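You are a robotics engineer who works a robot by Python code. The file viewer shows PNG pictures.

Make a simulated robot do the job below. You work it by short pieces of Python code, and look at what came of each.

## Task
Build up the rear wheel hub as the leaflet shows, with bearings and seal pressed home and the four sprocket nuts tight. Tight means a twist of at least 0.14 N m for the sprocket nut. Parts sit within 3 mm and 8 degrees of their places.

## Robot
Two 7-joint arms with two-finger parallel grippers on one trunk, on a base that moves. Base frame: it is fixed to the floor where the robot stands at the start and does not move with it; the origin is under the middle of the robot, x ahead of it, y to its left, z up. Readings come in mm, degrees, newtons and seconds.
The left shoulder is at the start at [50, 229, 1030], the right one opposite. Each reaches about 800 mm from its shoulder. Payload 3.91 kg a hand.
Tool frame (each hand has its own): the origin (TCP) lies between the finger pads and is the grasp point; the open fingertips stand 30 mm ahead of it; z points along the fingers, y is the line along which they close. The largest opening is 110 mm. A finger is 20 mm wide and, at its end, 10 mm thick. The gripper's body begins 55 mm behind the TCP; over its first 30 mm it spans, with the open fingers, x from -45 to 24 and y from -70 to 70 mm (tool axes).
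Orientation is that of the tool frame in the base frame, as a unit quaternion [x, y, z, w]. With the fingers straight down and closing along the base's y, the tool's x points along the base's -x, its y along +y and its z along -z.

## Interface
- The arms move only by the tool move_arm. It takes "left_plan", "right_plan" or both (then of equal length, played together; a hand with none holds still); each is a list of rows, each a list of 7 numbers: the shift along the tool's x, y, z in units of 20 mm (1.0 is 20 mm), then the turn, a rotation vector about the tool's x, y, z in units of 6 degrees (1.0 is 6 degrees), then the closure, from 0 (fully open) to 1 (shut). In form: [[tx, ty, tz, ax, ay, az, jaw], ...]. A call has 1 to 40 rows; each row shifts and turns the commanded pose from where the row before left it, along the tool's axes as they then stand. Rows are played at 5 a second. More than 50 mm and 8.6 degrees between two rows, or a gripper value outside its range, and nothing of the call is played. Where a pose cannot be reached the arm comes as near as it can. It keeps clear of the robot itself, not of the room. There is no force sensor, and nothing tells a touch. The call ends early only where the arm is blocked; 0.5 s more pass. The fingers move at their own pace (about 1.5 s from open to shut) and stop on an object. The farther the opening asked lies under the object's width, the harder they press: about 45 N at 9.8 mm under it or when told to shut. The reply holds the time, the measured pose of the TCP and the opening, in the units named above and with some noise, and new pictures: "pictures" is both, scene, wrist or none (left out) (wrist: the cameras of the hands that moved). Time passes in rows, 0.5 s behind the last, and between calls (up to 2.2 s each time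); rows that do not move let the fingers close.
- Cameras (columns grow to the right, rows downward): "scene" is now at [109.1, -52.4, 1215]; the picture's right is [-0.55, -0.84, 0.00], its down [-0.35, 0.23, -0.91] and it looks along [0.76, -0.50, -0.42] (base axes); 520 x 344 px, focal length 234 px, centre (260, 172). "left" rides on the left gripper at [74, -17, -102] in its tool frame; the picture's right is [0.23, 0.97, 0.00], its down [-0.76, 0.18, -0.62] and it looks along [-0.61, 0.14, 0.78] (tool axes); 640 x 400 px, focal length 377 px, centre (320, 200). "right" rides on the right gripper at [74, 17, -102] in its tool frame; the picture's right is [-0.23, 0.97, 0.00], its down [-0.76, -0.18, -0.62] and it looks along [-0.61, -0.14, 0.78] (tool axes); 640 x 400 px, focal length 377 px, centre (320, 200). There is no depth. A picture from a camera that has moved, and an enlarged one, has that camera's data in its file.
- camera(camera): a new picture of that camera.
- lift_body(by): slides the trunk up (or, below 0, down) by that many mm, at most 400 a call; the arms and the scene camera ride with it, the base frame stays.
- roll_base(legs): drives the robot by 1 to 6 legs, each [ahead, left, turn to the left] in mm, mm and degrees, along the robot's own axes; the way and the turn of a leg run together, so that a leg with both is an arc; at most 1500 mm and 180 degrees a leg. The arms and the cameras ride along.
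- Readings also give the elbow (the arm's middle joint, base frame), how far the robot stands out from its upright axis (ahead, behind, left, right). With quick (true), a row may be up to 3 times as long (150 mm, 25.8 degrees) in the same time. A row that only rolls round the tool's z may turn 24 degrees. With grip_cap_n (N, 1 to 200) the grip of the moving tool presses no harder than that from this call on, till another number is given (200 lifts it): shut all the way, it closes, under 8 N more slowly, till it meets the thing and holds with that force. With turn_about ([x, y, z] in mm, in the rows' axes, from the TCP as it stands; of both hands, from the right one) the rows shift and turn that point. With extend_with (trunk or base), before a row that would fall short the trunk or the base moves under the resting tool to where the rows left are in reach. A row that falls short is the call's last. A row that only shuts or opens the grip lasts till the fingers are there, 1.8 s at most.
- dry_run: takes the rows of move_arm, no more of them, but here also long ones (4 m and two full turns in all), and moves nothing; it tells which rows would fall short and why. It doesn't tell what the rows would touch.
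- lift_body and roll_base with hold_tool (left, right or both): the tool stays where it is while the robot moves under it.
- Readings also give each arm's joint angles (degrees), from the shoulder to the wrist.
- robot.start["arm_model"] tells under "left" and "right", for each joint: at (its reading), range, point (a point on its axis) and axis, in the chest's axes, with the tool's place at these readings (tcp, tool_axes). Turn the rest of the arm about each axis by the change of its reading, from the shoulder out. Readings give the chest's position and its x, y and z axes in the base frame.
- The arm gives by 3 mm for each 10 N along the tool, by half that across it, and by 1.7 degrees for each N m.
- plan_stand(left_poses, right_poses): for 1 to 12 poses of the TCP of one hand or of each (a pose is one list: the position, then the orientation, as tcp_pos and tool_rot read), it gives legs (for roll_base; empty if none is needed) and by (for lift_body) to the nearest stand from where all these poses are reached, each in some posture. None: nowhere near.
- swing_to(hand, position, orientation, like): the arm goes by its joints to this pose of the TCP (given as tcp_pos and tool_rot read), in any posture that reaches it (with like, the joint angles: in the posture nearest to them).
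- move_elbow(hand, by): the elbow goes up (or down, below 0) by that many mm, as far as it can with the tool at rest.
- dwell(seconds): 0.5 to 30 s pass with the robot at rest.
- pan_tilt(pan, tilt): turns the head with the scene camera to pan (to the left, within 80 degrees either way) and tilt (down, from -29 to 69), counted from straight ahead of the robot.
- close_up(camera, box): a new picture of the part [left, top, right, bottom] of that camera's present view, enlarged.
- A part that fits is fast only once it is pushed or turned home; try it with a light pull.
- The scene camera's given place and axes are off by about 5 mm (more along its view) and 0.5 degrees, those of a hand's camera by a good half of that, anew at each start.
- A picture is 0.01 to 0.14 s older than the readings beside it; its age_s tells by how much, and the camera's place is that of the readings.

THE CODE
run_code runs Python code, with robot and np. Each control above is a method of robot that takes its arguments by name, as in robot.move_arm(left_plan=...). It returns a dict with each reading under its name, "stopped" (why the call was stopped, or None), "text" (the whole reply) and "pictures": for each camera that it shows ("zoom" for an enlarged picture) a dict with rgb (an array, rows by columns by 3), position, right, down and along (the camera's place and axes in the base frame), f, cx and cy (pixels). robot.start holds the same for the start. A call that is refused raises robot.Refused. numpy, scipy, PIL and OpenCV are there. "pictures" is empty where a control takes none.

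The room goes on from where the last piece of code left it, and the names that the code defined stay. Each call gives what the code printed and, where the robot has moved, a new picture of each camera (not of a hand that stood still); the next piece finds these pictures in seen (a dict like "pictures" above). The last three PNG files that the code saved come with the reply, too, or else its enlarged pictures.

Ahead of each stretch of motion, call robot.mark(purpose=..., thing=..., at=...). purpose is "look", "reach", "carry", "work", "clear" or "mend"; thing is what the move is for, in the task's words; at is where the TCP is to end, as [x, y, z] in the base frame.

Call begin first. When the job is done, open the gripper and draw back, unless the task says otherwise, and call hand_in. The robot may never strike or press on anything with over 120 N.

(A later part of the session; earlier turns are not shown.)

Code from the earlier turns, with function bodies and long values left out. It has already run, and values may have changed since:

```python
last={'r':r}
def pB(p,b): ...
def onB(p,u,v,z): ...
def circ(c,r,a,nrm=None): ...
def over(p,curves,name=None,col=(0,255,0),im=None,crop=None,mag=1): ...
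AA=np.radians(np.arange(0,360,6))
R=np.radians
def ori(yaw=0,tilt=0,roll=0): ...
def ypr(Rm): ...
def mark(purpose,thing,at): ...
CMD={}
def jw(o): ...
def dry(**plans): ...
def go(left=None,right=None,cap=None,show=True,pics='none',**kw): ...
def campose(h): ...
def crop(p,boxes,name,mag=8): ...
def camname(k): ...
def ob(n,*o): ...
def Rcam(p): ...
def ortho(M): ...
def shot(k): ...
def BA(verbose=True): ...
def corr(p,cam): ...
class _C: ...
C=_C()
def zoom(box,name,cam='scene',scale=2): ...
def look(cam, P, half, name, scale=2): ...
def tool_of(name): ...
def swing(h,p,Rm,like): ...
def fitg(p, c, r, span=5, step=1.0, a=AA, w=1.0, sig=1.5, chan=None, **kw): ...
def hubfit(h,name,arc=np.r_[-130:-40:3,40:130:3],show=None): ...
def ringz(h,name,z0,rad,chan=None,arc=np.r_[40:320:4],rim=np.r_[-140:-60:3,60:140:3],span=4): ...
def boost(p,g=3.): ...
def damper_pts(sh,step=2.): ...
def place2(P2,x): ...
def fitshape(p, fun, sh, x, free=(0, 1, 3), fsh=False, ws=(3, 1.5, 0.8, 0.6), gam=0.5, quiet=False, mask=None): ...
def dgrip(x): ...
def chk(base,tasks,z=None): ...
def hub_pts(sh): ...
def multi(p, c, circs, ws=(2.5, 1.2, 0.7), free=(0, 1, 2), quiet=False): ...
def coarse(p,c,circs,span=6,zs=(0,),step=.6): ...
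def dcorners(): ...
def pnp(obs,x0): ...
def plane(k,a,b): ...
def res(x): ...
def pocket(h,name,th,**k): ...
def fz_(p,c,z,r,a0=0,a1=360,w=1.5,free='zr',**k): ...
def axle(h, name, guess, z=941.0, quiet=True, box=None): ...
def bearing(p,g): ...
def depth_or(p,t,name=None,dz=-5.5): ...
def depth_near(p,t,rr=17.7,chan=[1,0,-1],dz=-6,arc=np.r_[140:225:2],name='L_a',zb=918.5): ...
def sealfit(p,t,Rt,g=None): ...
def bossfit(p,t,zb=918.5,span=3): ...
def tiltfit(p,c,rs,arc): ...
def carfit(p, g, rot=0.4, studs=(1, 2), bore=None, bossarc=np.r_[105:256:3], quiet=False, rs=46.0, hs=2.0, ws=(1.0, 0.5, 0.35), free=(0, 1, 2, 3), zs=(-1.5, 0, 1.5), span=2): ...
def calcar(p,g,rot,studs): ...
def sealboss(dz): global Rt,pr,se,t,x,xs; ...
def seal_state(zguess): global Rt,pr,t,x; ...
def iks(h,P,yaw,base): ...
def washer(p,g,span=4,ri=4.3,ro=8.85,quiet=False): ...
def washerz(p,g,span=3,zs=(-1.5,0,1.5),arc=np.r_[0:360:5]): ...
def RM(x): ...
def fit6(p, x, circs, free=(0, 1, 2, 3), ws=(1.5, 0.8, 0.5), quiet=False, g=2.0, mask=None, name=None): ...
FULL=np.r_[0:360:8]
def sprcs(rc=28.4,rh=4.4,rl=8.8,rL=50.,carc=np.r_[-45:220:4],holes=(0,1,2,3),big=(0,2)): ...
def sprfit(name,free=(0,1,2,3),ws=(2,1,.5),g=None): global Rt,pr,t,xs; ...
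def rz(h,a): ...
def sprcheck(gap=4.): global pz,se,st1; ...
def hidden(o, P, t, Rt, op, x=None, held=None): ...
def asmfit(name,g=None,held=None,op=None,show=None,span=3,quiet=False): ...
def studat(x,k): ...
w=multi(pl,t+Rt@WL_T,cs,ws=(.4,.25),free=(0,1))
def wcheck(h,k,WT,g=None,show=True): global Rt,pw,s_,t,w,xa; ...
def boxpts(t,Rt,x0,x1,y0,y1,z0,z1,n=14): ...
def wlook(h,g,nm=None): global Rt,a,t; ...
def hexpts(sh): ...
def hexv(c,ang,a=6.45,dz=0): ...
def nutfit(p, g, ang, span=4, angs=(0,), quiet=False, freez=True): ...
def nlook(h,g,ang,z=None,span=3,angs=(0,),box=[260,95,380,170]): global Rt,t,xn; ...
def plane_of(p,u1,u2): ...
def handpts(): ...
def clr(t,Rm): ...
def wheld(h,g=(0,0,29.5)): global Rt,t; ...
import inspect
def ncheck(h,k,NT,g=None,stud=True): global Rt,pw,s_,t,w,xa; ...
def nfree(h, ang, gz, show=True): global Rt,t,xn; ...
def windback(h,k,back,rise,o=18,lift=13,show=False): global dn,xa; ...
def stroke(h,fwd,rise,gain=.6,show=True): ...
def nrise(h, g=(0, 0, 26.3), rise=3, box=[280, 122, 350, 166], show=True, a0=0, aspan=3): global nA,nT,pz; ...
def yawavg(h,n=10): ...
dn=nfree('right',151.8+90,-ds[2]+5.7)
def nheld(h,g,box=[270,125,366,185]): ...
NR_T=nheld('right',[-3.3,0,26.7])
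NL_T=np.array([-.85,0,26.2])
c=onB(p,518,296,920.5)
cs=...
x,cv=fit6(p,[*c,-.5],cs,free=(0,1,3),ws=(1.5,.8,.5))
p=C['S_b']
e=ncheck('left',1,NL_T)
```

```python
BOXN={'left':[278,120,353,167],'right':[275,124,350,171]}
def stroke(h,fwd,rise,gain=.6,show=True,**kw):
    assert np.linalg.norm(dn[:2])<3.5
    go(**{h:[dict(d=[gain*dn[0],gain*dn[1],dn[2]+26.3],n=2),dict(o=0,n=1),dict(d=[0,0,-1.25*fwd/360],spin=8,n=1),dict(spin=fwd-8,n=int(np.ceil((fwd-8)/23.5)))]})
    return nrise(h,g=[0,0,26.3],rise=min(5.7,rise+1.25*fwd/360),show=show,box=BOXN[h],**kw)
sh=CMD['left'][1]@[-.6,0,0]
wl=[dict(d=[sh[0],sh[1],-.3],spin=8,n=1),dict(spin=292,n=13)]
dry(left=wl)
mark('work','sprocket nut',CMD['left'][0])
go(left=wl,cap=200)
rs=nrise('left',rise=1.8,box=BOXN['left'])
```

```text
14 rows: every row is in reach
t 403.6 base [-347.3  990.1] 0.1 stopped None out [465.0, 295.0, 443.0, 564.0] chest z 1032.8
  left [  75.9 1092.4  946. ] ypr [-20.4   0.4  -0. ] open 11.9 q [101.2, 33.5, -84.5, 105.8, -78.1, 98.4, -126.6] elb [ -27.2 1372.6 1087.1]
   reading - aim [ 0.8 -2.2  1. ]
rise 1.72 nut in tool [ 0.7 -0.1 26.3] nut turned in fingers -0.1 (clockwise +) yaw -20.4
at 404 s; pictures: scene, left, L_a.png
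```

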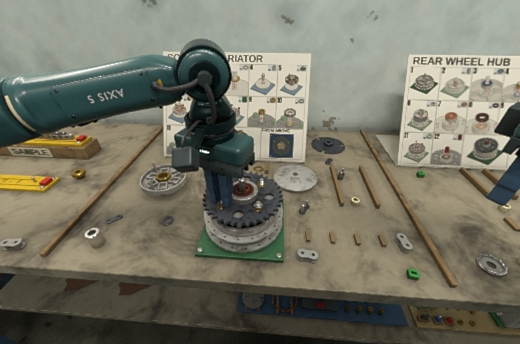

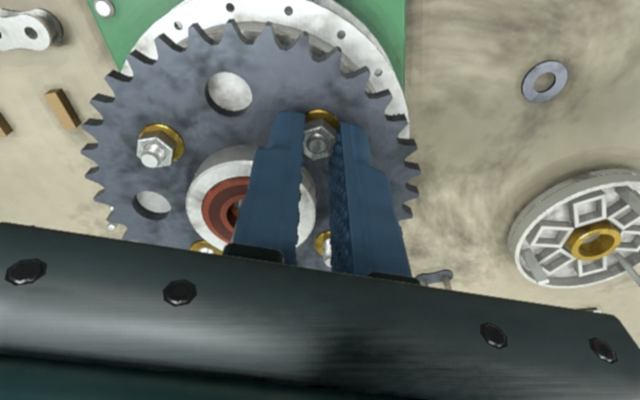

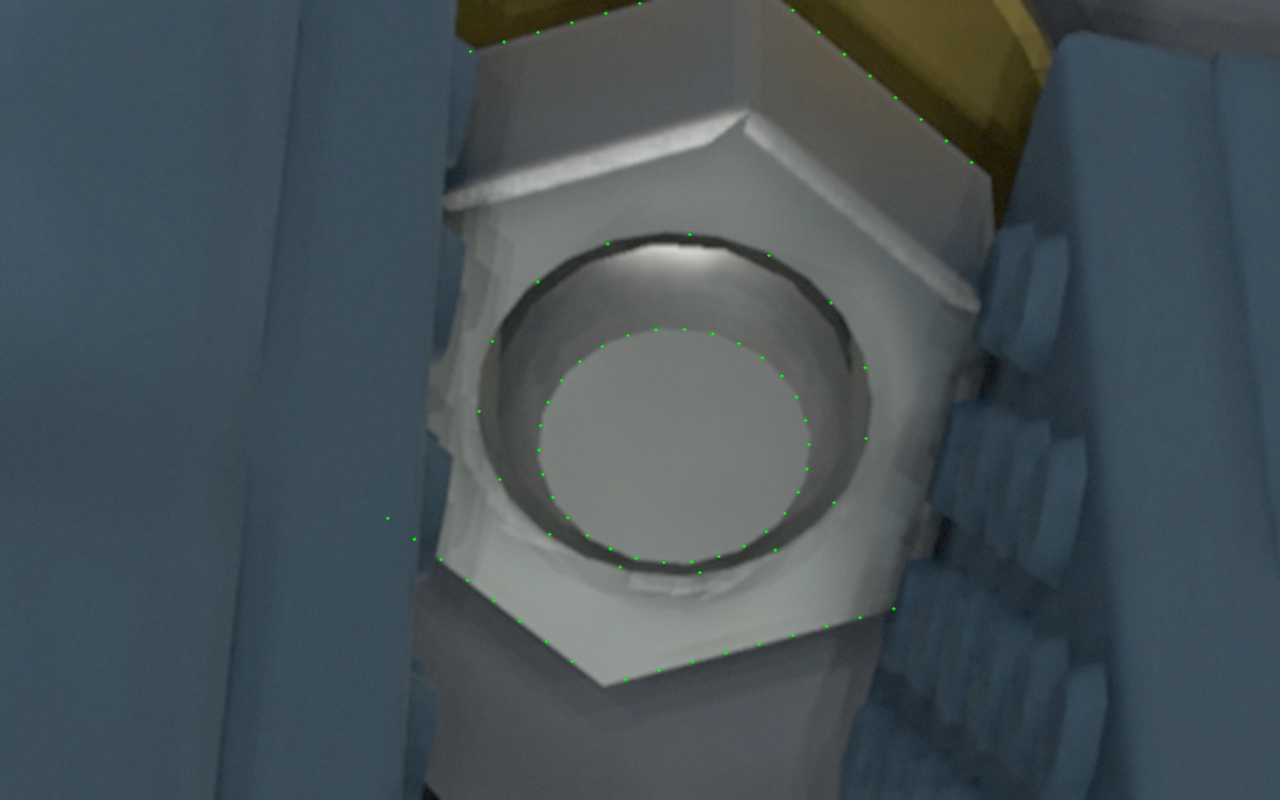

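```python
BOXN['left']=[277,116,355,165]
src=inspect.getsource(windback).replace("zoom([160,0,480,200],nm,h)","zoom([150,40,490,252],nm,h)"); exec(src)
src=inspect.getsource(nfree).replace("zoom([270,100,366,160],nm,h)","zoom([270,100,366,160] if h=='right' else [272,92,368,152],nm,h)"); exec(src)
windback('left',1,300,1.75,show=True)
if np.linalg.norm(dn[:2])<2.2 and 35<-dn[2]<43: rs=stroke('left',300,1.75,show=False)
```

```text
t 407.3 base [-347.3  990.1] 0.1 stopped None out [477.0, 295.0, 434.0, 564.0] chest z 1034.5
  left [  75.5 1093.2  958.6] ypr [-79.7  -0.    0.2] open 18.2 q [126.3, 29.9, -113.5, 104.9, -60.7, 79.6, 166.1] elb [ -59.7 1357.7 1192.6]
   reading - aim [ 0.3 -1.4  0.6]
fit [ 107.81 1059.32  921.06   -0.21    0.      0.  ] 213 mad 0.069 bias [-0.03, -0.03, 0.09, 0.07, 0.02, 0.21, 0.03]
stud - tool [ -0.2   0.2 -36.7]
nut [  75.4 1092.   919.    10. ] AF if free 13.09 bore [ 0.  -0.1  0. ] dia 8.72
nut - tool [ -0.2   0.2 -38.5] in tool [ 0.2 -0.3 38.5] by size [ 0.5 -0.4 37.9] turn vs hand -0.3
t 411.7 base [-347.3  990.1] 0.1 stopped None out [465.0, 295.0, 443.0, 564.0] chest z 1033.8
  left [  76.3 1093.8  944.3] ypr [-20.2   0.4  -0. ] open 12.0 q [101.5, 33.6, -85.2, 105.9, -78.1, 97.7, -126.7] elb [ -28.3 1374.5 1090.4]
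   reading - aim [ 1.3 -0.9 -0.5]
rise 2.75 nut in tool [ 1.  -0.1 26.3] nut turned in fingers 0.0 (clockwise +) yaw -20.4
at 412 s; pictures: scene, L_a.png
```

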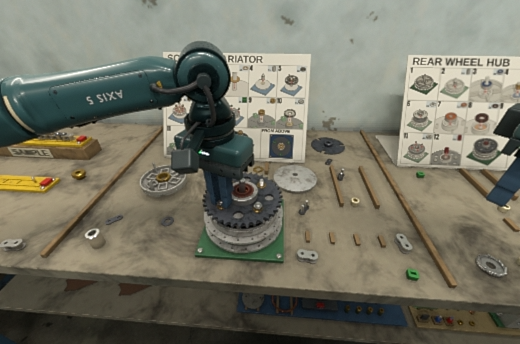

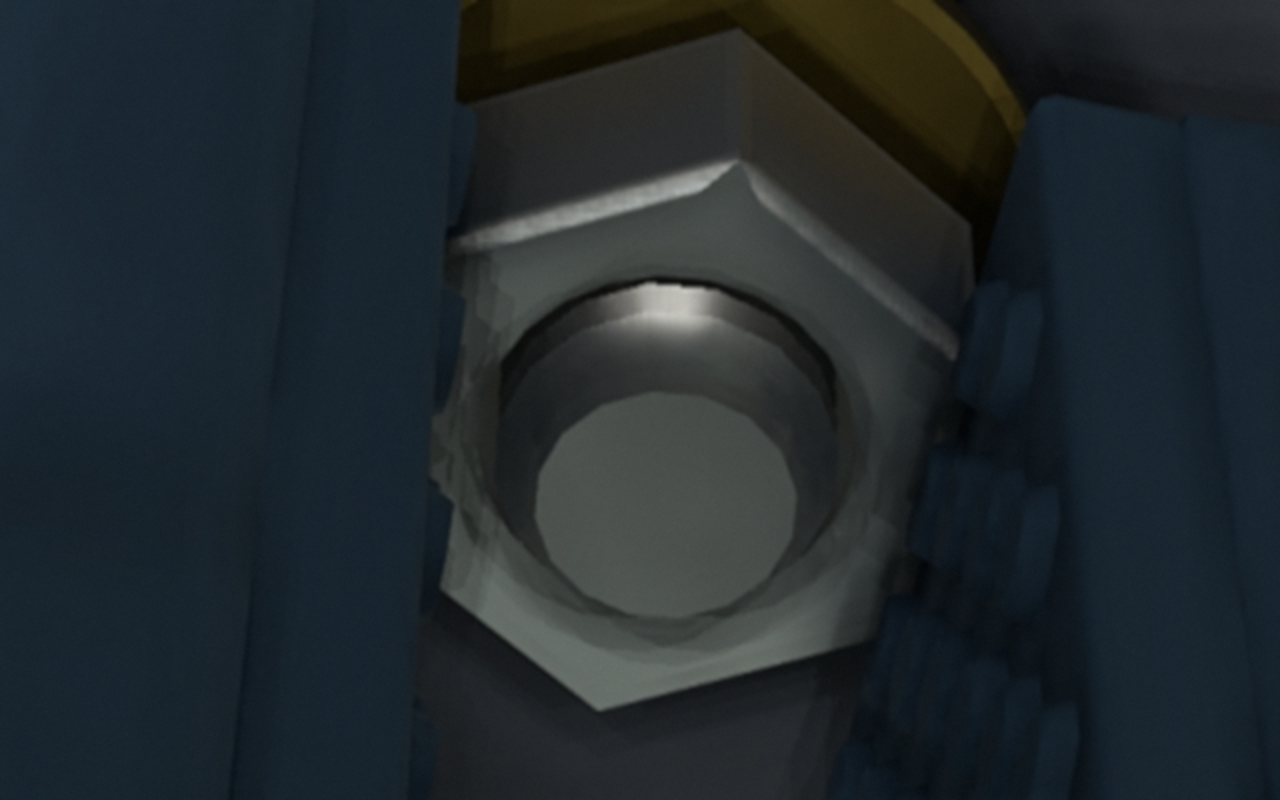

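```python
for r0 in (2.78,3.82):
    windback('left',1,300,r0)
    if not (np.linalg.norm(dn[:2])<2.2 and 35<-dn[2]<43): print('check!'); break
    dn[2]-=.2
    rs=stroke('left',300,r0)
    if abs(rs-r0-1.04)>.35: print('rise off'); break
```

```text
t 415.4 base [-347.3  990.1] 0.1 stopped None out [476.0, 295.0, 432.0, 564.0] chest z 1033.6
  left [  75.6 1093.7  957.7] ypr [-79.8  -0.1   0.1] open 18.0 q [128.2, 29.3, -115.7, 104.8, -59.2, 78.2, 164.9] elb [ -66.8 1354.4 1199.8]
   reading - aim [ 0.7 -1.  -0.1]
fit [ 106.77 1060.31  921.45   -0.71    0.      0.  ] 214 mad 0.095 bias [-0.01, -0.03, 0.11, 0.13, -0.0, 0.26, 0.04]
stud - tool [ -0.5  -0.4 -36.5]
nut [  74.7 1093.2  918.4    9.8] AF if free 13.06 bore [-0.1 -0.2  0. ] dia 8.45
nut - tool [ -0.5  -0.4 -39.3] in tool [-0.4 -0.7 39.3] by size [-0.4 -0.7 39.2] turn vs hand -0.4
t 419.8 base [-347.3  990. ] 0.1 stopped None out [465.0, 295.0, 443.0, 565.0] chest z 1036.2
  left [  76.5 1093.8  944. ] ypr [-19.8   0.4  -0.3] open 11.9 q [101.8, 33.8, -86.2, 106.1, -77.9, 96.8, -126.5] elb [ -28.6 1373.  1094.7]
   reading - aim [ 1.8 -0.6  0.5]
rise 3.78 nut in tool [ 0.4 -0.1 26.3] nut turned in fingers -0.4 (clockwise +) yaw -19.8
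t 423.5 base [-347.3  990.1] 0.1 stopped None out [476.0, 295.0, 429.0, 564.0] chest z 1034.0
  left [  75.5 1092.8  956.4] ypr [-79.6  -0.2   0.1] open 17.7 q [129.3, 28.5, -117.6, 105.2, -58.4, 76.6, 164.9] elb [ -69.4 1352.8 1206.3]
   reading - aim [ 0.8 -1.6 -0.1]
fit [ 107.88 1061.3   921.51   -0.68    0.      0.  ] 206 mad 0.068 bias [-0.01, -0.05, 0.04, 0.07, -0.03, 0.15, 0.06]
stud - tool [  0.9   0.8 -34.1]
nut [  75.8 1094.2  917.4   10.6] AF if free 13.04 bore [-0.1 -0.1  0. ] dia 8.43
nut - tool [  0.9   0.7 -37.9] in tool [ 0.5  0.9 37.9] by size [ 0.3  0.9 38.2] turn vs hand 0.1
t 427.9 base [-347.3  990.1] 0.1 stopped None out [465.0, 295.0, 442.0, 564.0] chest z 1034.7
  left [  75.  1093.3  943.9] ypr [-20.    0.4  -0. ] open 12.1 q [103.0, 33.7, -87.3, 105.9, -77.1, 96.3, -126.7] elb [ -30.8 1372.2 1093.3]
   reading - aim [-0.3 -1.6  0.2]
rise 4.82 nut in tool [ 1.  -0.2 26.3] nut turned in fingers -0.2 (clockwise +) yaw -20.1
at 428 s; pictures: scene, L_a.png
```

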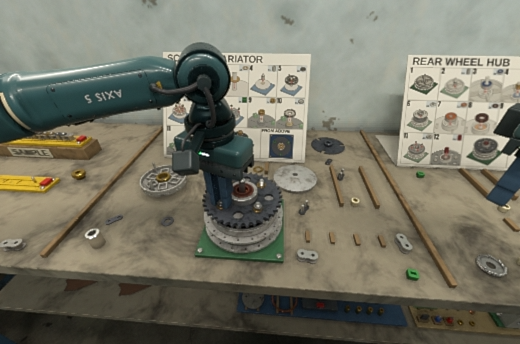

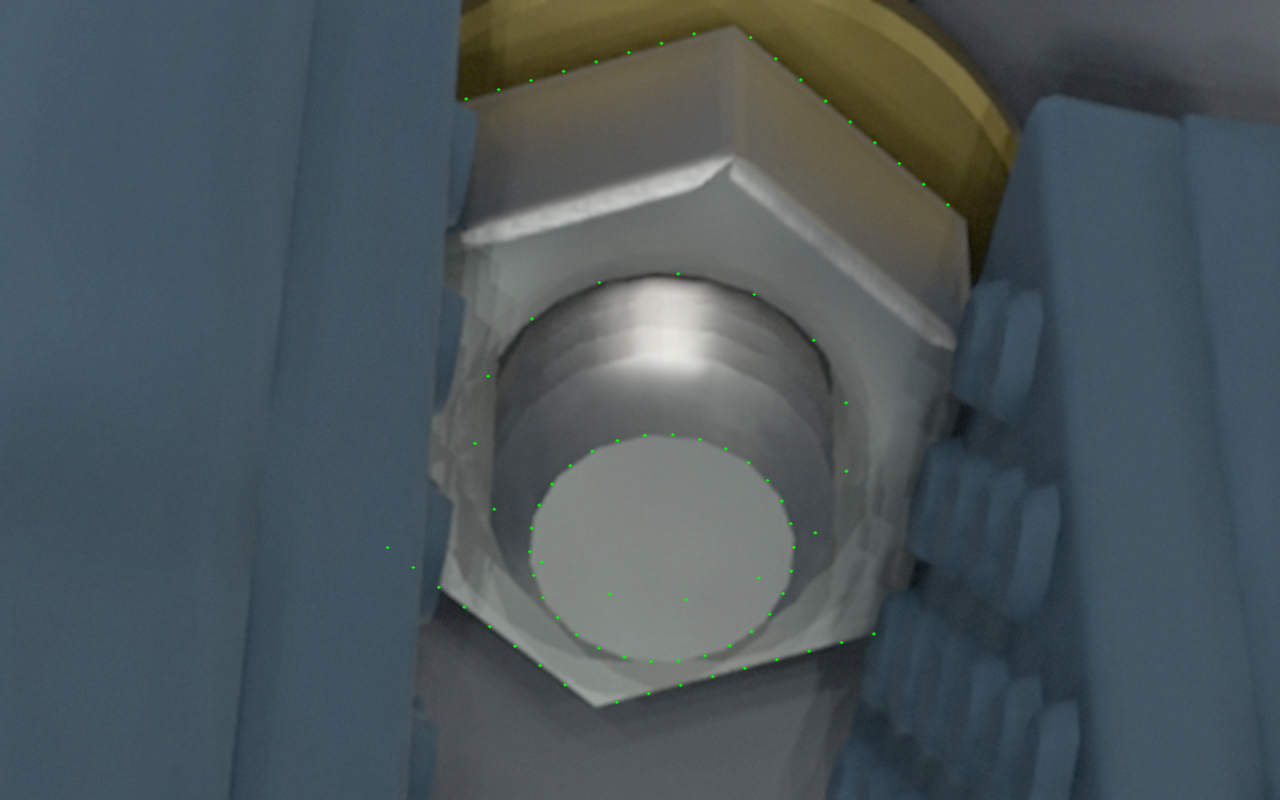

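```python
windback('left',1,300,4.85)
if np.linalg.norm(dn[:2])<2.2 and 35<-dn[2]<43:
    dn[2]-=.2
    rs=stroke('left',280,4.85,a0=-10,aspan=12)
    yawavg('left',1)
```

```text
t 431.6 base [-347.3  990.1] 0.1 stopped None out [477.0, 295.0, 425.0, 564.0] chest z 1034.0
  left [  77.  1094.9  958.2] ypr [-79.4   0.2   0.1] open 18.0 q [132.0, 27.5, -120.7, 104.8, -55.7, 74.7, 163.0] elb [ -75.3 1345.1 1215.4]
   reading - aim [ 1.8 -0.   1.5]
fit [ 107.43 1059.6   920.82   -0.5     0.      0.  ] 212 mad 0.072 bias [-0.01, -0.03, 0.03, 0.08, -0.03, 0.16, 0.07]
stud - tool [ -0.4   0.5 -35.5]
nut [  75.2 1092.3  915.7   10.4] AF if free 13.06 bore [-0.1 -0.1  0. ] dia 8.55
nut - tool [ -0.4   0.5 -40.4] in tool [ 0.6 -0.4 40.4] by size [ 0.8 -0.4 40.1] turn vs hand -0.1
t 435.9 base [-347.3  990.1] 0.1 stopped None out [463.0, 295.0, 442.0, 565.0] chest z 1034.9
  left [  77.4 1093.3  943.6] ypr [ 1.1  0.7 -0.1] open 12.1 q [105.5, 33.8, -90.8, 106.1, -76.0, 93.8, -106.2] elb [ -30.2 1376.5 1105.2]
   reading - aim [ 2.4 -1.9  2.1]
rise 5.66 nut in tool [ 1.5 -0.2 26.3] nut turned in fingers -5.6 (clockwise +) yaw 1.1
yaw - aim 1.09 +- 0.00 pos - aim [ 1.2 -1.3 -0.5]
at 436 s; pictures: scene, left, L_a.png
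```

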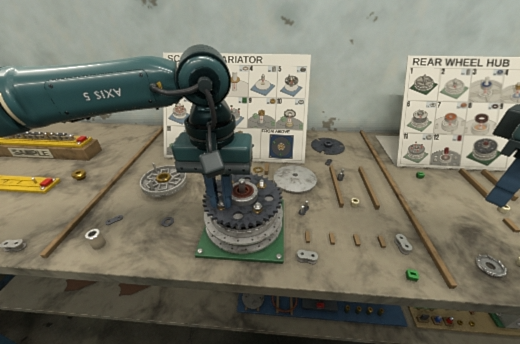

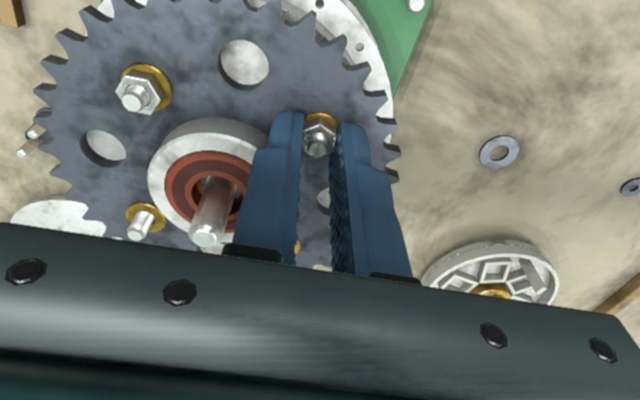

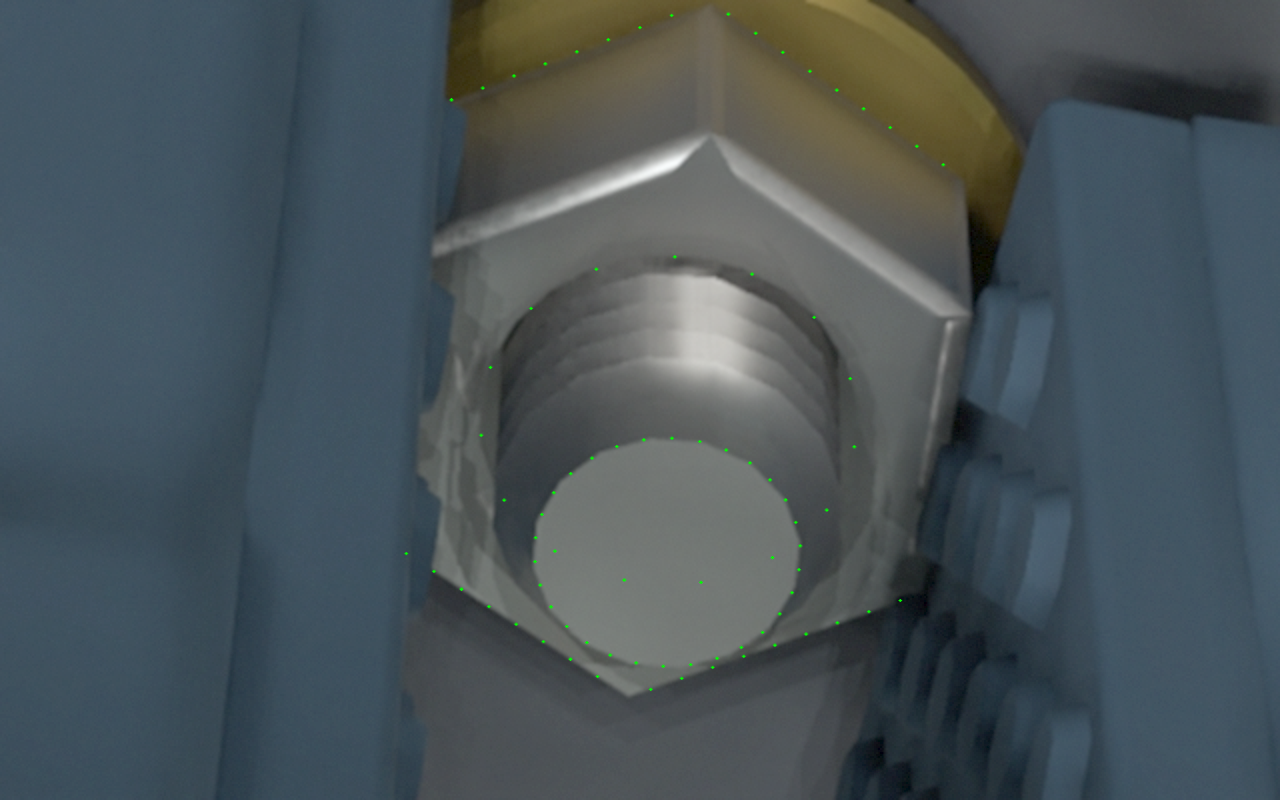

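```python
go(left=[dict(spin=24,n=2)])
rs=nrise('left',rise=5.7,box=BOXN['left'],a0=-26,aspan=7.5,show=False)
mark('clear','sprocket nut',CMD['left'][0]+[0,0,15])
go(left=[dict(o=20,n=1),dict(d=[0,0,16],n=1)])
pw=zoom([150,40,490,252],'L_b','left'); xa,cv=asmfit('L_b',g=[107,1060,921.3,-.5],op=20.3); ds=studat(xa,1)-tool_of('L_b')[0]; print('stud - tool',ds)
dn=nfree('left',6.7+90,-ds[2]+5.7)
```

```text
t 437.4 base [-347.3  990.1] 0.1 stopped None out [464.0, 295.0, 442.0, 564.0] chest z 1035.7
  left [  75.  1094.2  942.9] ypr [-23.8   0.1   0.1] open 13.6 q [103.5, 33.8, -88.3, 106.2, -76.8, 95.6, -130.5] elb [ -30.5 1371.4 1099.3]
   reading - aim [ 0.  -0.9  1.4]
rise 5.62 nut in tool [-1.1 -0.2 26.3] nut turned in fingers -30.8 (clockwise +) yaw -23.7
t 439.0 base [-347.3  990.1] 0.1 stopped None out [463.0, 295.0, 440.0, 564.0] chest z 1031.2
  left [  75.1 1093.1  958.7] ypr [-23.8  -0.    0. ] open 20.2 q [106.6, 33.4, -88.5, 104.9, -73.9, 96.6, -131.0] elb [ -31.7 1371.8 1112.8]
   reading - aim [ 0.1 -2.1  1.2]
fit [ 107.52 1060.47  919.29   -1.24    0.      0.  ] 195 mad 0.068 bias [-0.01, 0.05, 0.01, 0.06, 0.0, 0.11]
stud - tool [  1.1  -0.2 -38.4]
nut [  75.7 1093.7  913.3   97.2] AF if free 13.11 bore [-0.  0.  0.] dia 8.72
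nut - tool [  1.1  -0.2 -44.1] in tool [-1.1  0.1 44.1] by size [-0.8  0.  43.6] turn vs hand -29.1
at 439 s; pictures: scene, left, L_b.png, L_a.png
```

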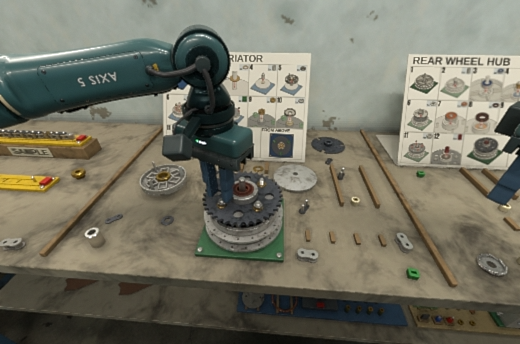

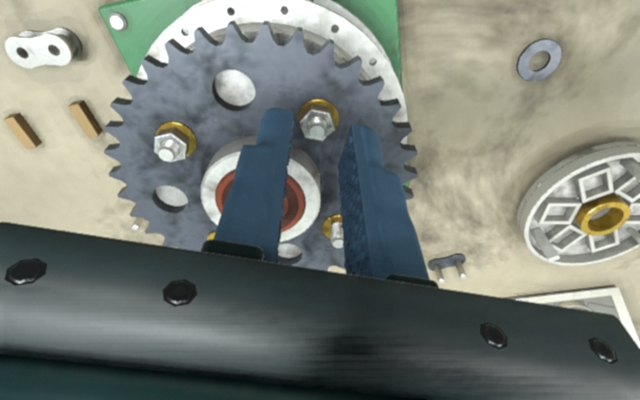

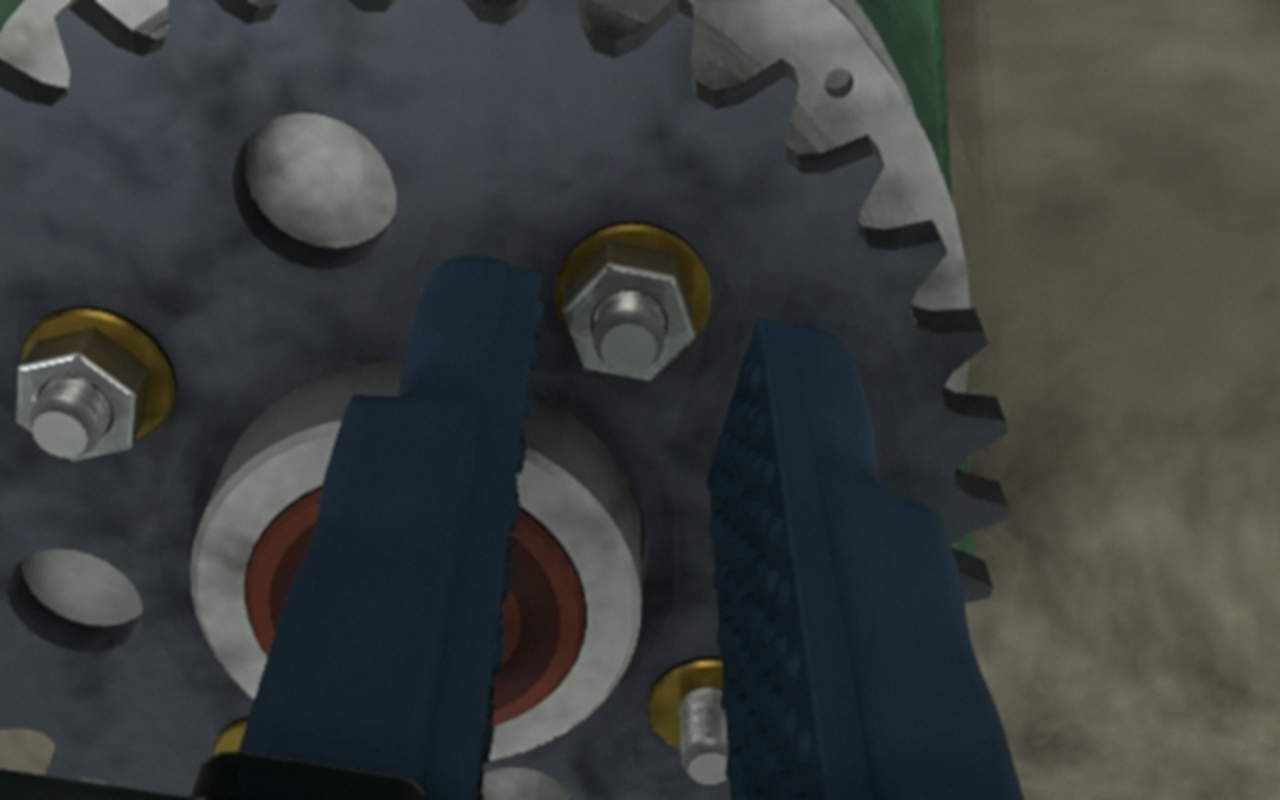

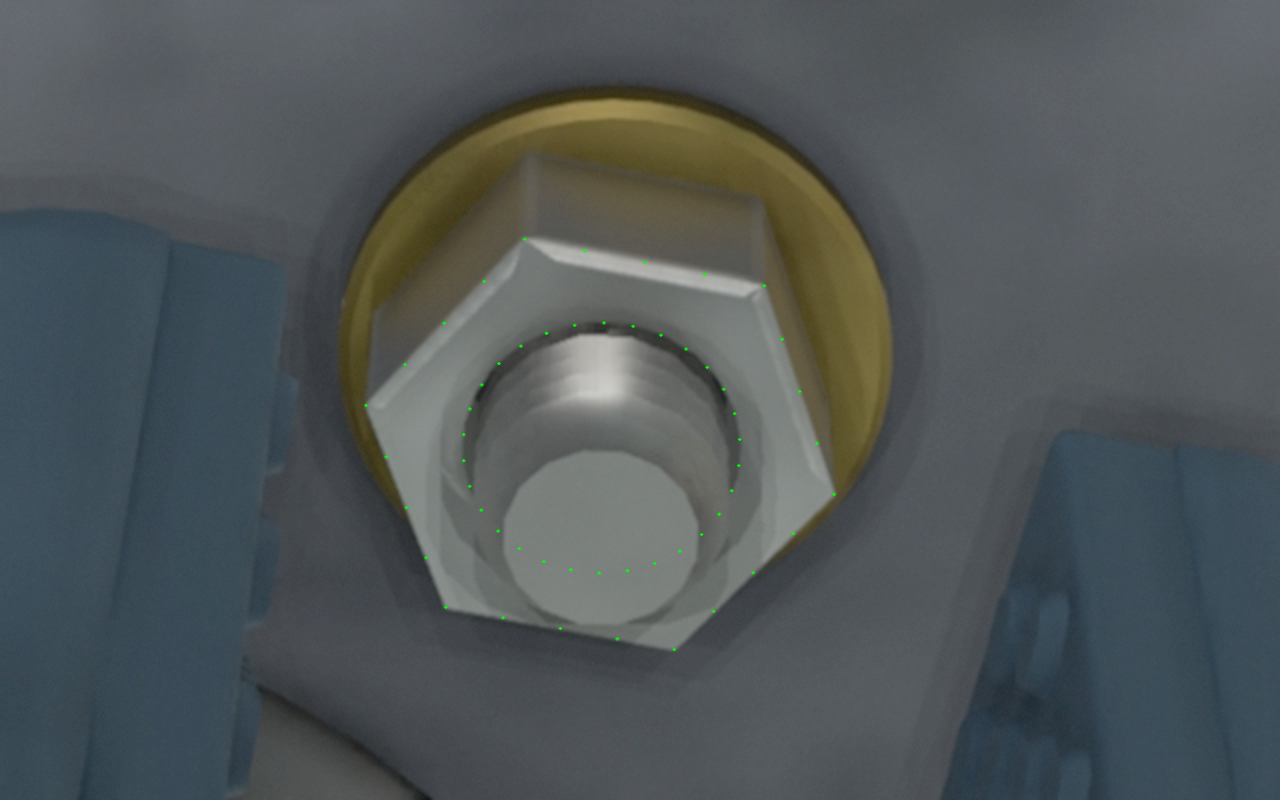

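```python
s0=np.array([108.0,1060.3])+46*np.array([np.cos(R(44)),np.sin(R(44))])
tg=s0-(ori(40)@NR_T)[:2]; print(s0,tg)
wl=[dict(d=[0,0,25],spin=-15,n=1),dict(p=[70,1140,1003],spin=-66,n=3),dict(p=[50,1330,1005],spin=-186,n=8)]
wr=[dict(n=3),dict(p=[tg[0]-4,tg[1]-20,1002],n=10),dict(p=[tg[0],tg[1],992],n=1)]
dry(left=[dict(p=[50,1330,1005],spin=-267,n=12)],right=wr)
mark('carry','sprocket nut',[tg[0],tg[1],946])
go(left=wl,right=wr,quick=True)
pw=zoom([160,0,480,200],'R_b','right'); t,Rt=tool_of('R_b')
xa,cv=asmfit('R_b',g=[107.5,1060,921,-1],held=(NR_T,7.5,6.5),op=12.6,span=4,show='R_b')
NR_T=nheld('right',NR_T); t,Rt=tool_of('R_b')
s_=studat(xa,0); dlt=s_-(t+Rt@NR_T); print(t,s_,dlt)
```

```text
[ 141.1 1092.3] [ 137.8 1089.5]
14 rows: every row is in reach
t 442.3 base [-347.3  990.1] 0.1 stopped None out [533.0, 295.0, 577.0, 295.0] chest z 1033.2
  left [  48.6 1330.  1005.5] ypr [-116.8   -0.1    0.2] open 20.2 q [134.9, 68.0, -113.6, 108.0, -69.2, 102.3, 102.2] elb [-193.9 1500.4 1121.4]
  right [ 137.8 1090.2  991.5] ypr [39.6 -0.1 -0.1] open 12.4 q [105.5, -9.7, -83.6, 54.0, -79.6, 101.9, -154.0] elb [  -6.   831.1 1117.7]
   reading - aim [-1.4  0.   0.5]
   reading - aim [ 0.1  0.7 -0.5]
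fit [ 108.17 1059.66  921.19   -1.18    0.      0.  ] 292 mad 0.050 bias [-0.02, -0.05, 0.02, 0.06, 0.09, -0.03, -0.03]
free depth [-4.   0.1 26. ] fixed [-4.4 -0.1 26.7] tool z 991.0
[ 137.4 1089.7  991. ] [ 141.4 1091.5  920.9] [  0.5  -0.9 -43.4]
at 442 s; pictures: scene, right, left, R_b.png, R_a.png
```

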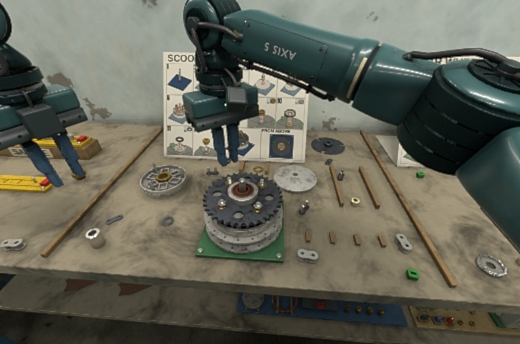

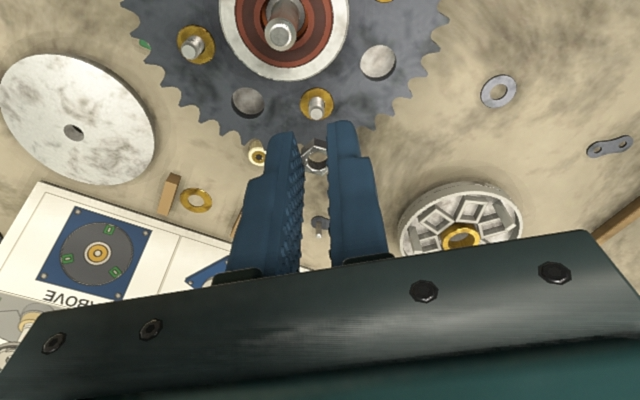

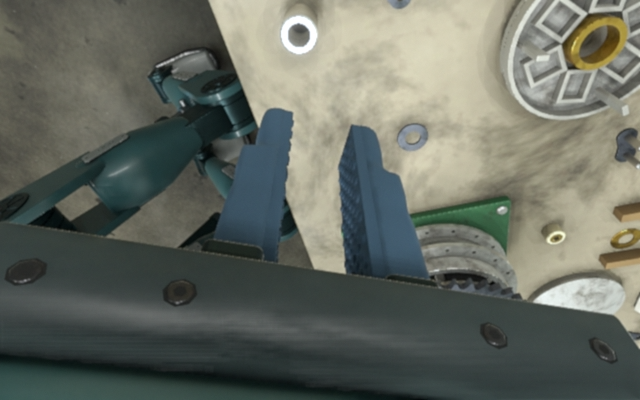

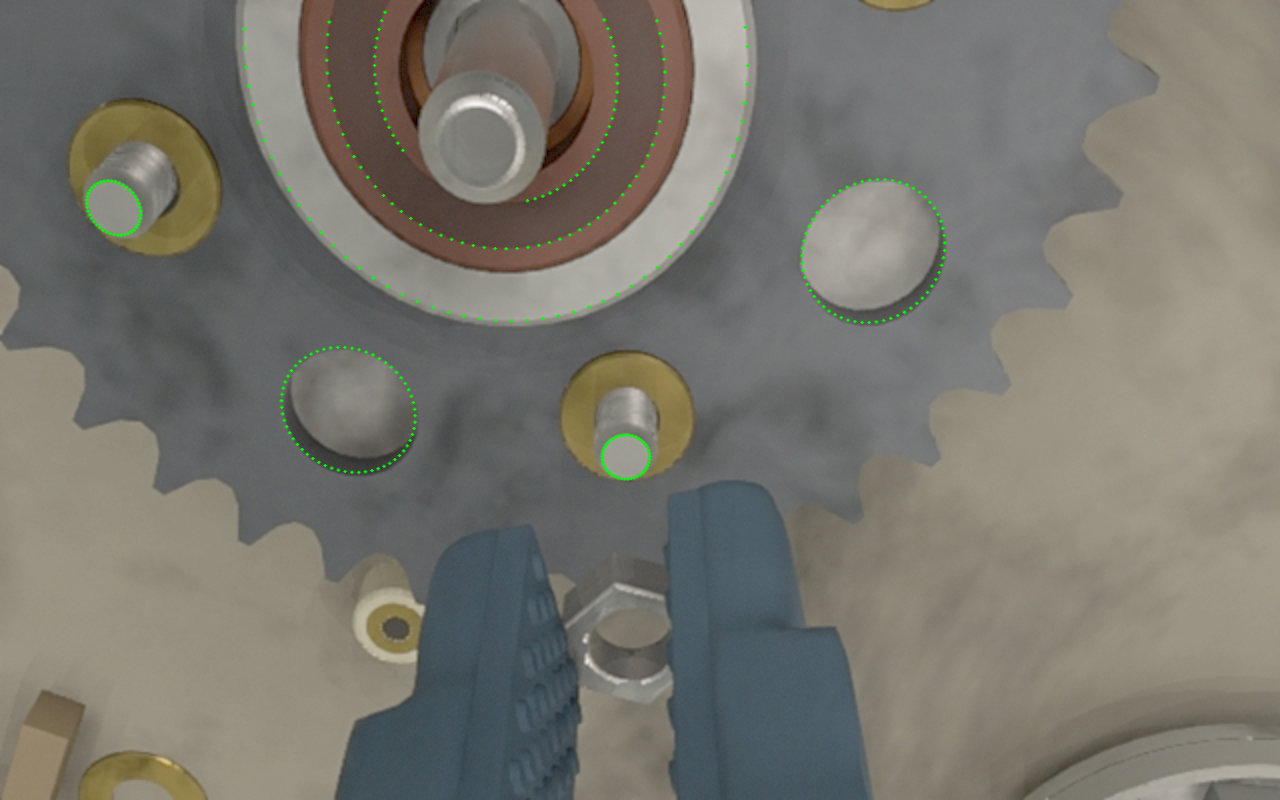

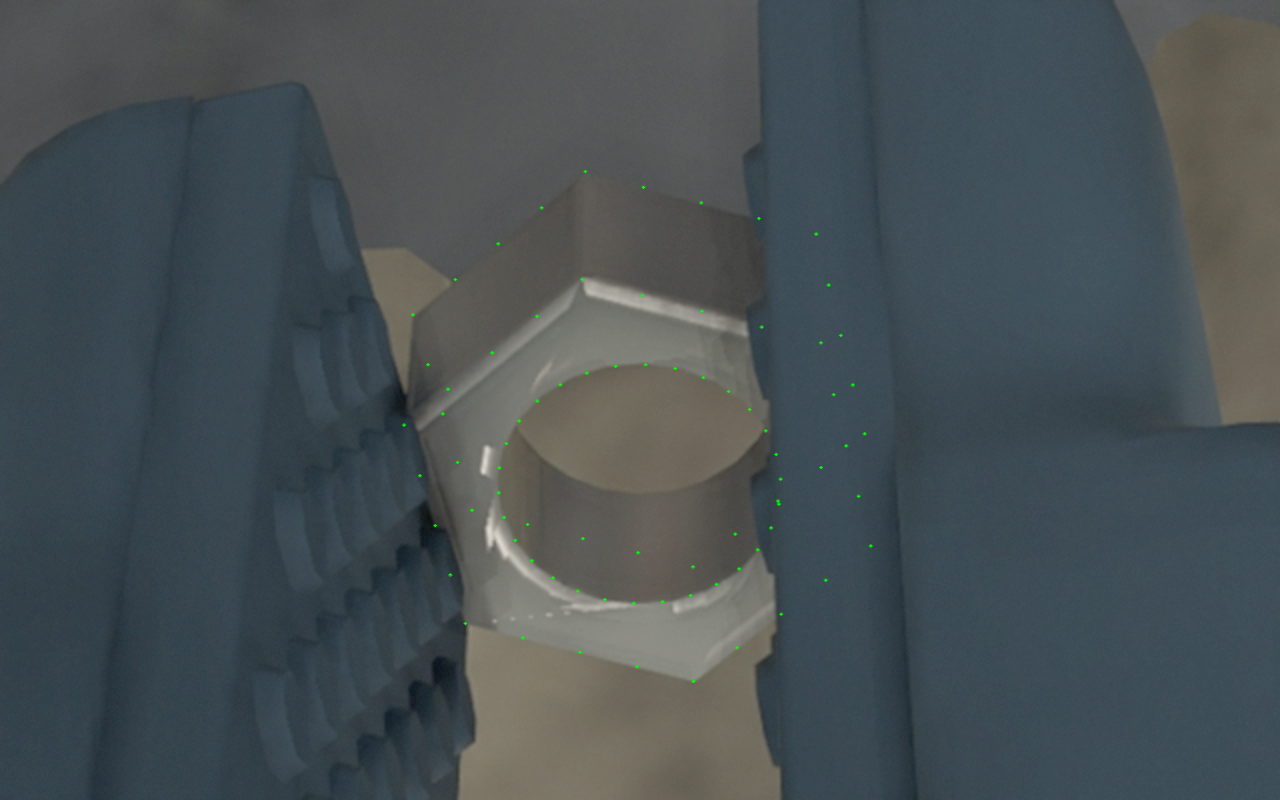

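```python
NR_T=np.array([-4.3,0,26.5])
go(right=[dict(d=[dlt[0],dlt[1],-20],n=1),dict(d=[0,0,dlt[2]+20+6.5+3],n=2)])
def ncheck(h,k,NT,g=None,box=None):
    global pw,xa,t,Rt,w,s_
    nm=h[0].upper()+'_b'; pw=zoom(box or [150,20,490,232],nm,h); t,Rt=tool_of(nm)
    xa,cv=asmfit(nm,g=xa[:4] if g is None else g,held=(NT,7.5,6.5),op=12.6)
    nm2=h[0].upper()+'_a'; pz=zoom([262,112,374,182],nm2,h); t2,R2=tool_of(nm2)
    w=multi(pz,t2+R2@NT,[(4.35,0,np.r_[0:360:5],None)],ws=(.4,.25),free=(0,1),quiet=True); s_=studat(xa,k)+(t2-t)
    print('stud - nut top',np.round(s_-w,2),'nut in tool',np.round(R2.T@(w-t2),2),ypr(R2))
    q=dict(pz); q['rgb']=255*(np.asarray(pz['rgb'])/255.)**.6
    over(q,[circ(w,4.35,AA[::2]),circ(s_,2.98,AA[::2])],nm2)
    import os
    try: os.remove(nm+'.png')
    except Exception: pass
    return s_-w
e=ncheck('right',0,NR_T)
```

```text
t 443.4 base [-347.3  990.1] 0.1 stopped None out [533.0, 295.0, 577.0, 295.0] chest z 1033.2
  right [ 136.7 1087.4  957.5] ypr [39.8 -0.   0. ] open 12.4 q [102.1, -7.9, -85.5, 58.5, -81.2, 98.7, -152.3] elb [   7.8  823.5 1099.8]
   reading - aim [-1.5 -1.3 -0.6]
fit [ 107.98 1060.19  922.35   -1.2     0.      0.  ] 264 mad 0.048 bias [-0.01, -0.04, 0.02, 0.03, -0.08, 0.04]
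stud - nut top [ 0.1  1.8 -8.7] nut in tool [-4.3 -0.  26.5] [39.7 -0.  -0.2]
at 443 s; pictures: scene, right, R_a.png
```

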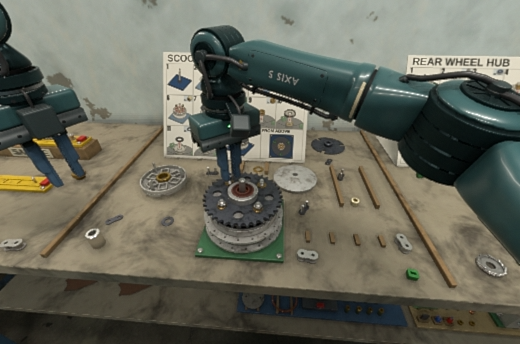

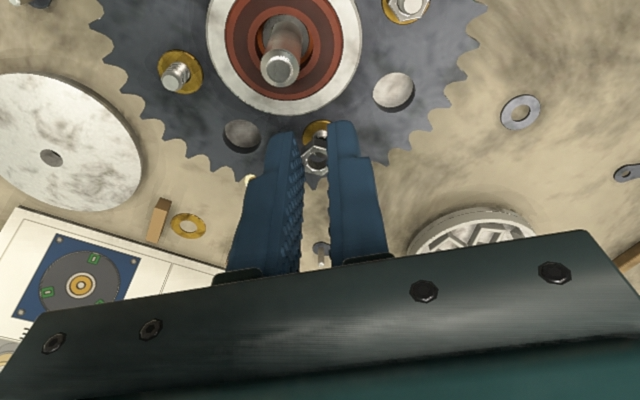

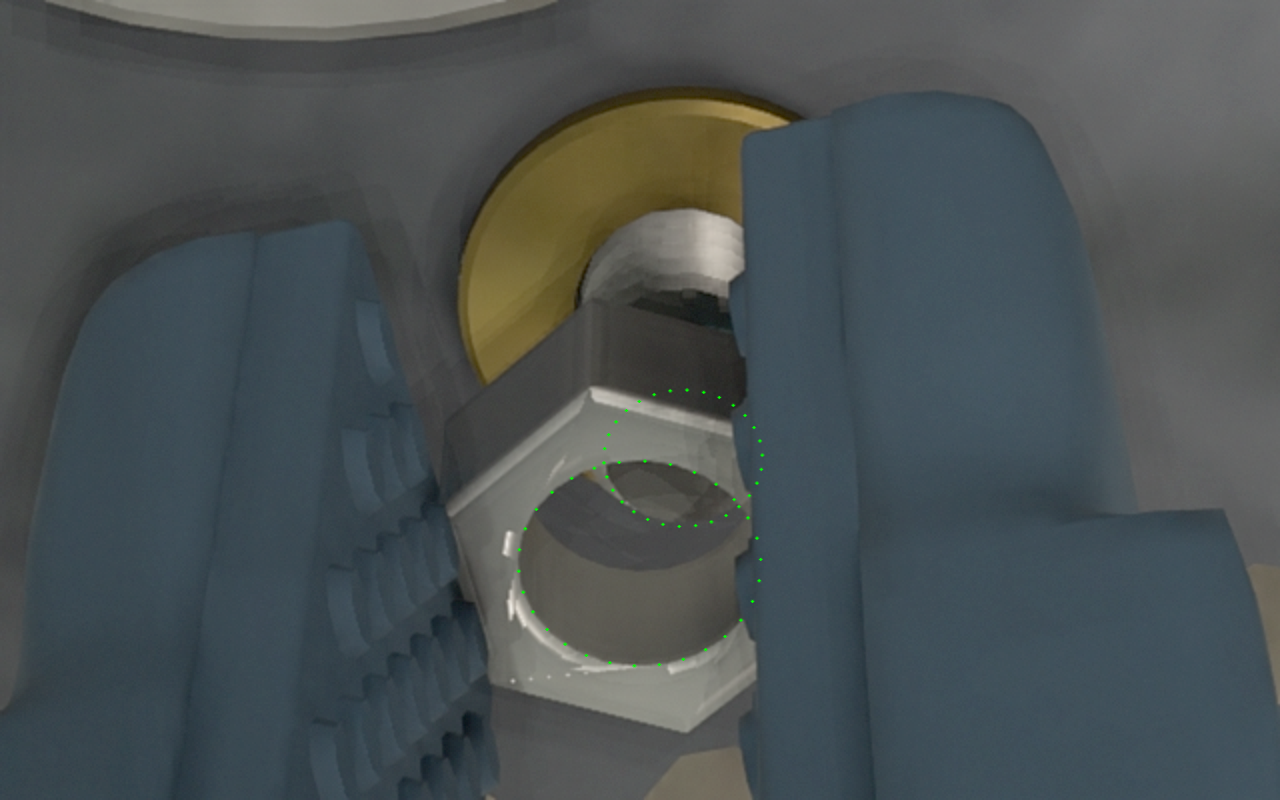

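```python
go(right=[dict(d=[.1,1.5,-1.],n=1)])
e=ncheck('right',0,NR_T)
```

```text
t 443.7 base [-347.3  990.1] 0.1 stopped None out [533.0, 295.0, 577.0, 295.0] chest z 1033.2
  right [ 137.9 1088.5  958. ] ypr [39.6 -0.   0. ] open 12.4 q [102.1, -8.1, -85.4, 58.2, -81.2, 98.7, -152.3] elb [   6.   820.3 1098.7]
   reading - aim [-0.5 -1.7  0.9]
fit [ 107.54 1062.27  922.19   -1.16    0.      0.  ] 261 mad 0.048 bias [-0.02, -0.03, 0.02, 0.05, 0.0, 0.02]
stud - nut top [-0.1  1.5 -9.1] nut in tool [-4.3 -0.  26.5] [39.7 -0.  -0.1]
at 444 s; pictures: scene, R_a.png
```

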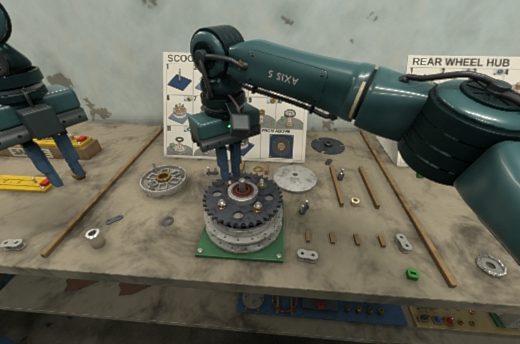

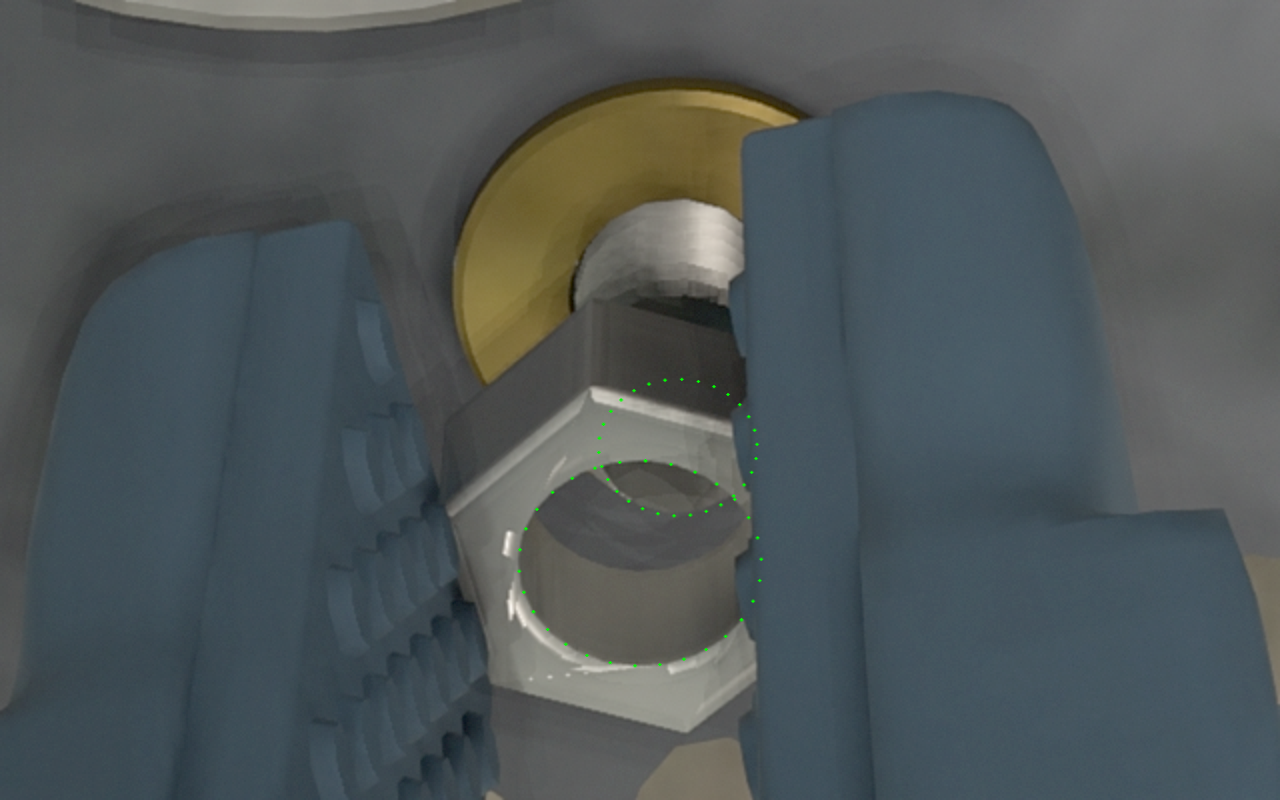

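```python
e=ncheck('right',0,NR_T)
```

```text
fit [ 107.55 1062.27  922.17   -1.16    0.      0.  ] 261 mad 0.049 bias [-0.02, -0.03, 0.02, 0.05, 0.03, 0.03]
stud - nut top [-0.   1.5 -9.1] nut in tool [-4.3 -0.  26.5] [39.7 -0.  -0.1]
at 444 s; pictures: R_a.png
```

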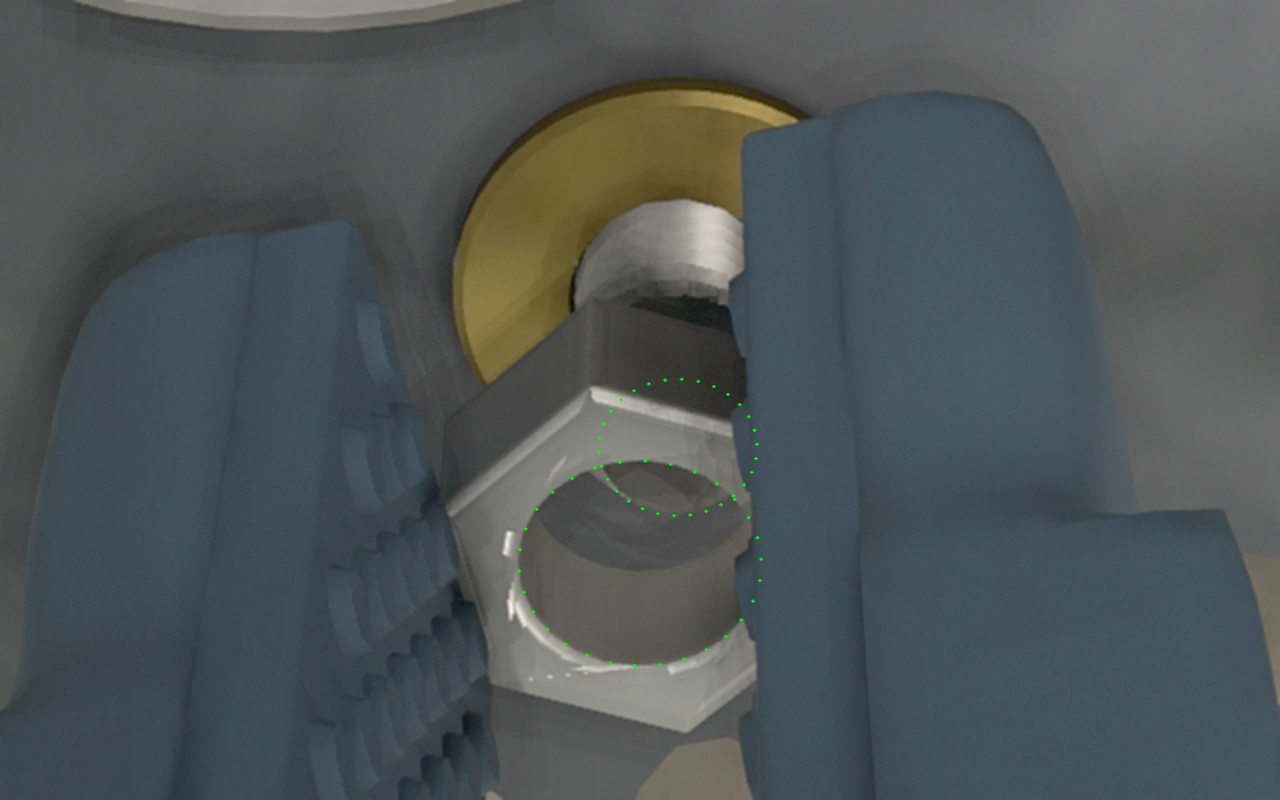

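```python
last['r']=robot.dwell(seconds=.5)
e=ncheck('right',0,NR_T)
```

```text
fit [ 107.74 1061.65  922.14   -1.17    0.      0.  ] 254 mad 0.053 bias [-0.01, -0.03, 0.03, 0.04, -0.05, -0.03]
stud - nut top [ 0.2  0.8 -9.1] nut in tool [-4.3 -0.  26.5] [39.7 -0.  -0.1]
at 444 s; pictures: scene, R_a.png
```

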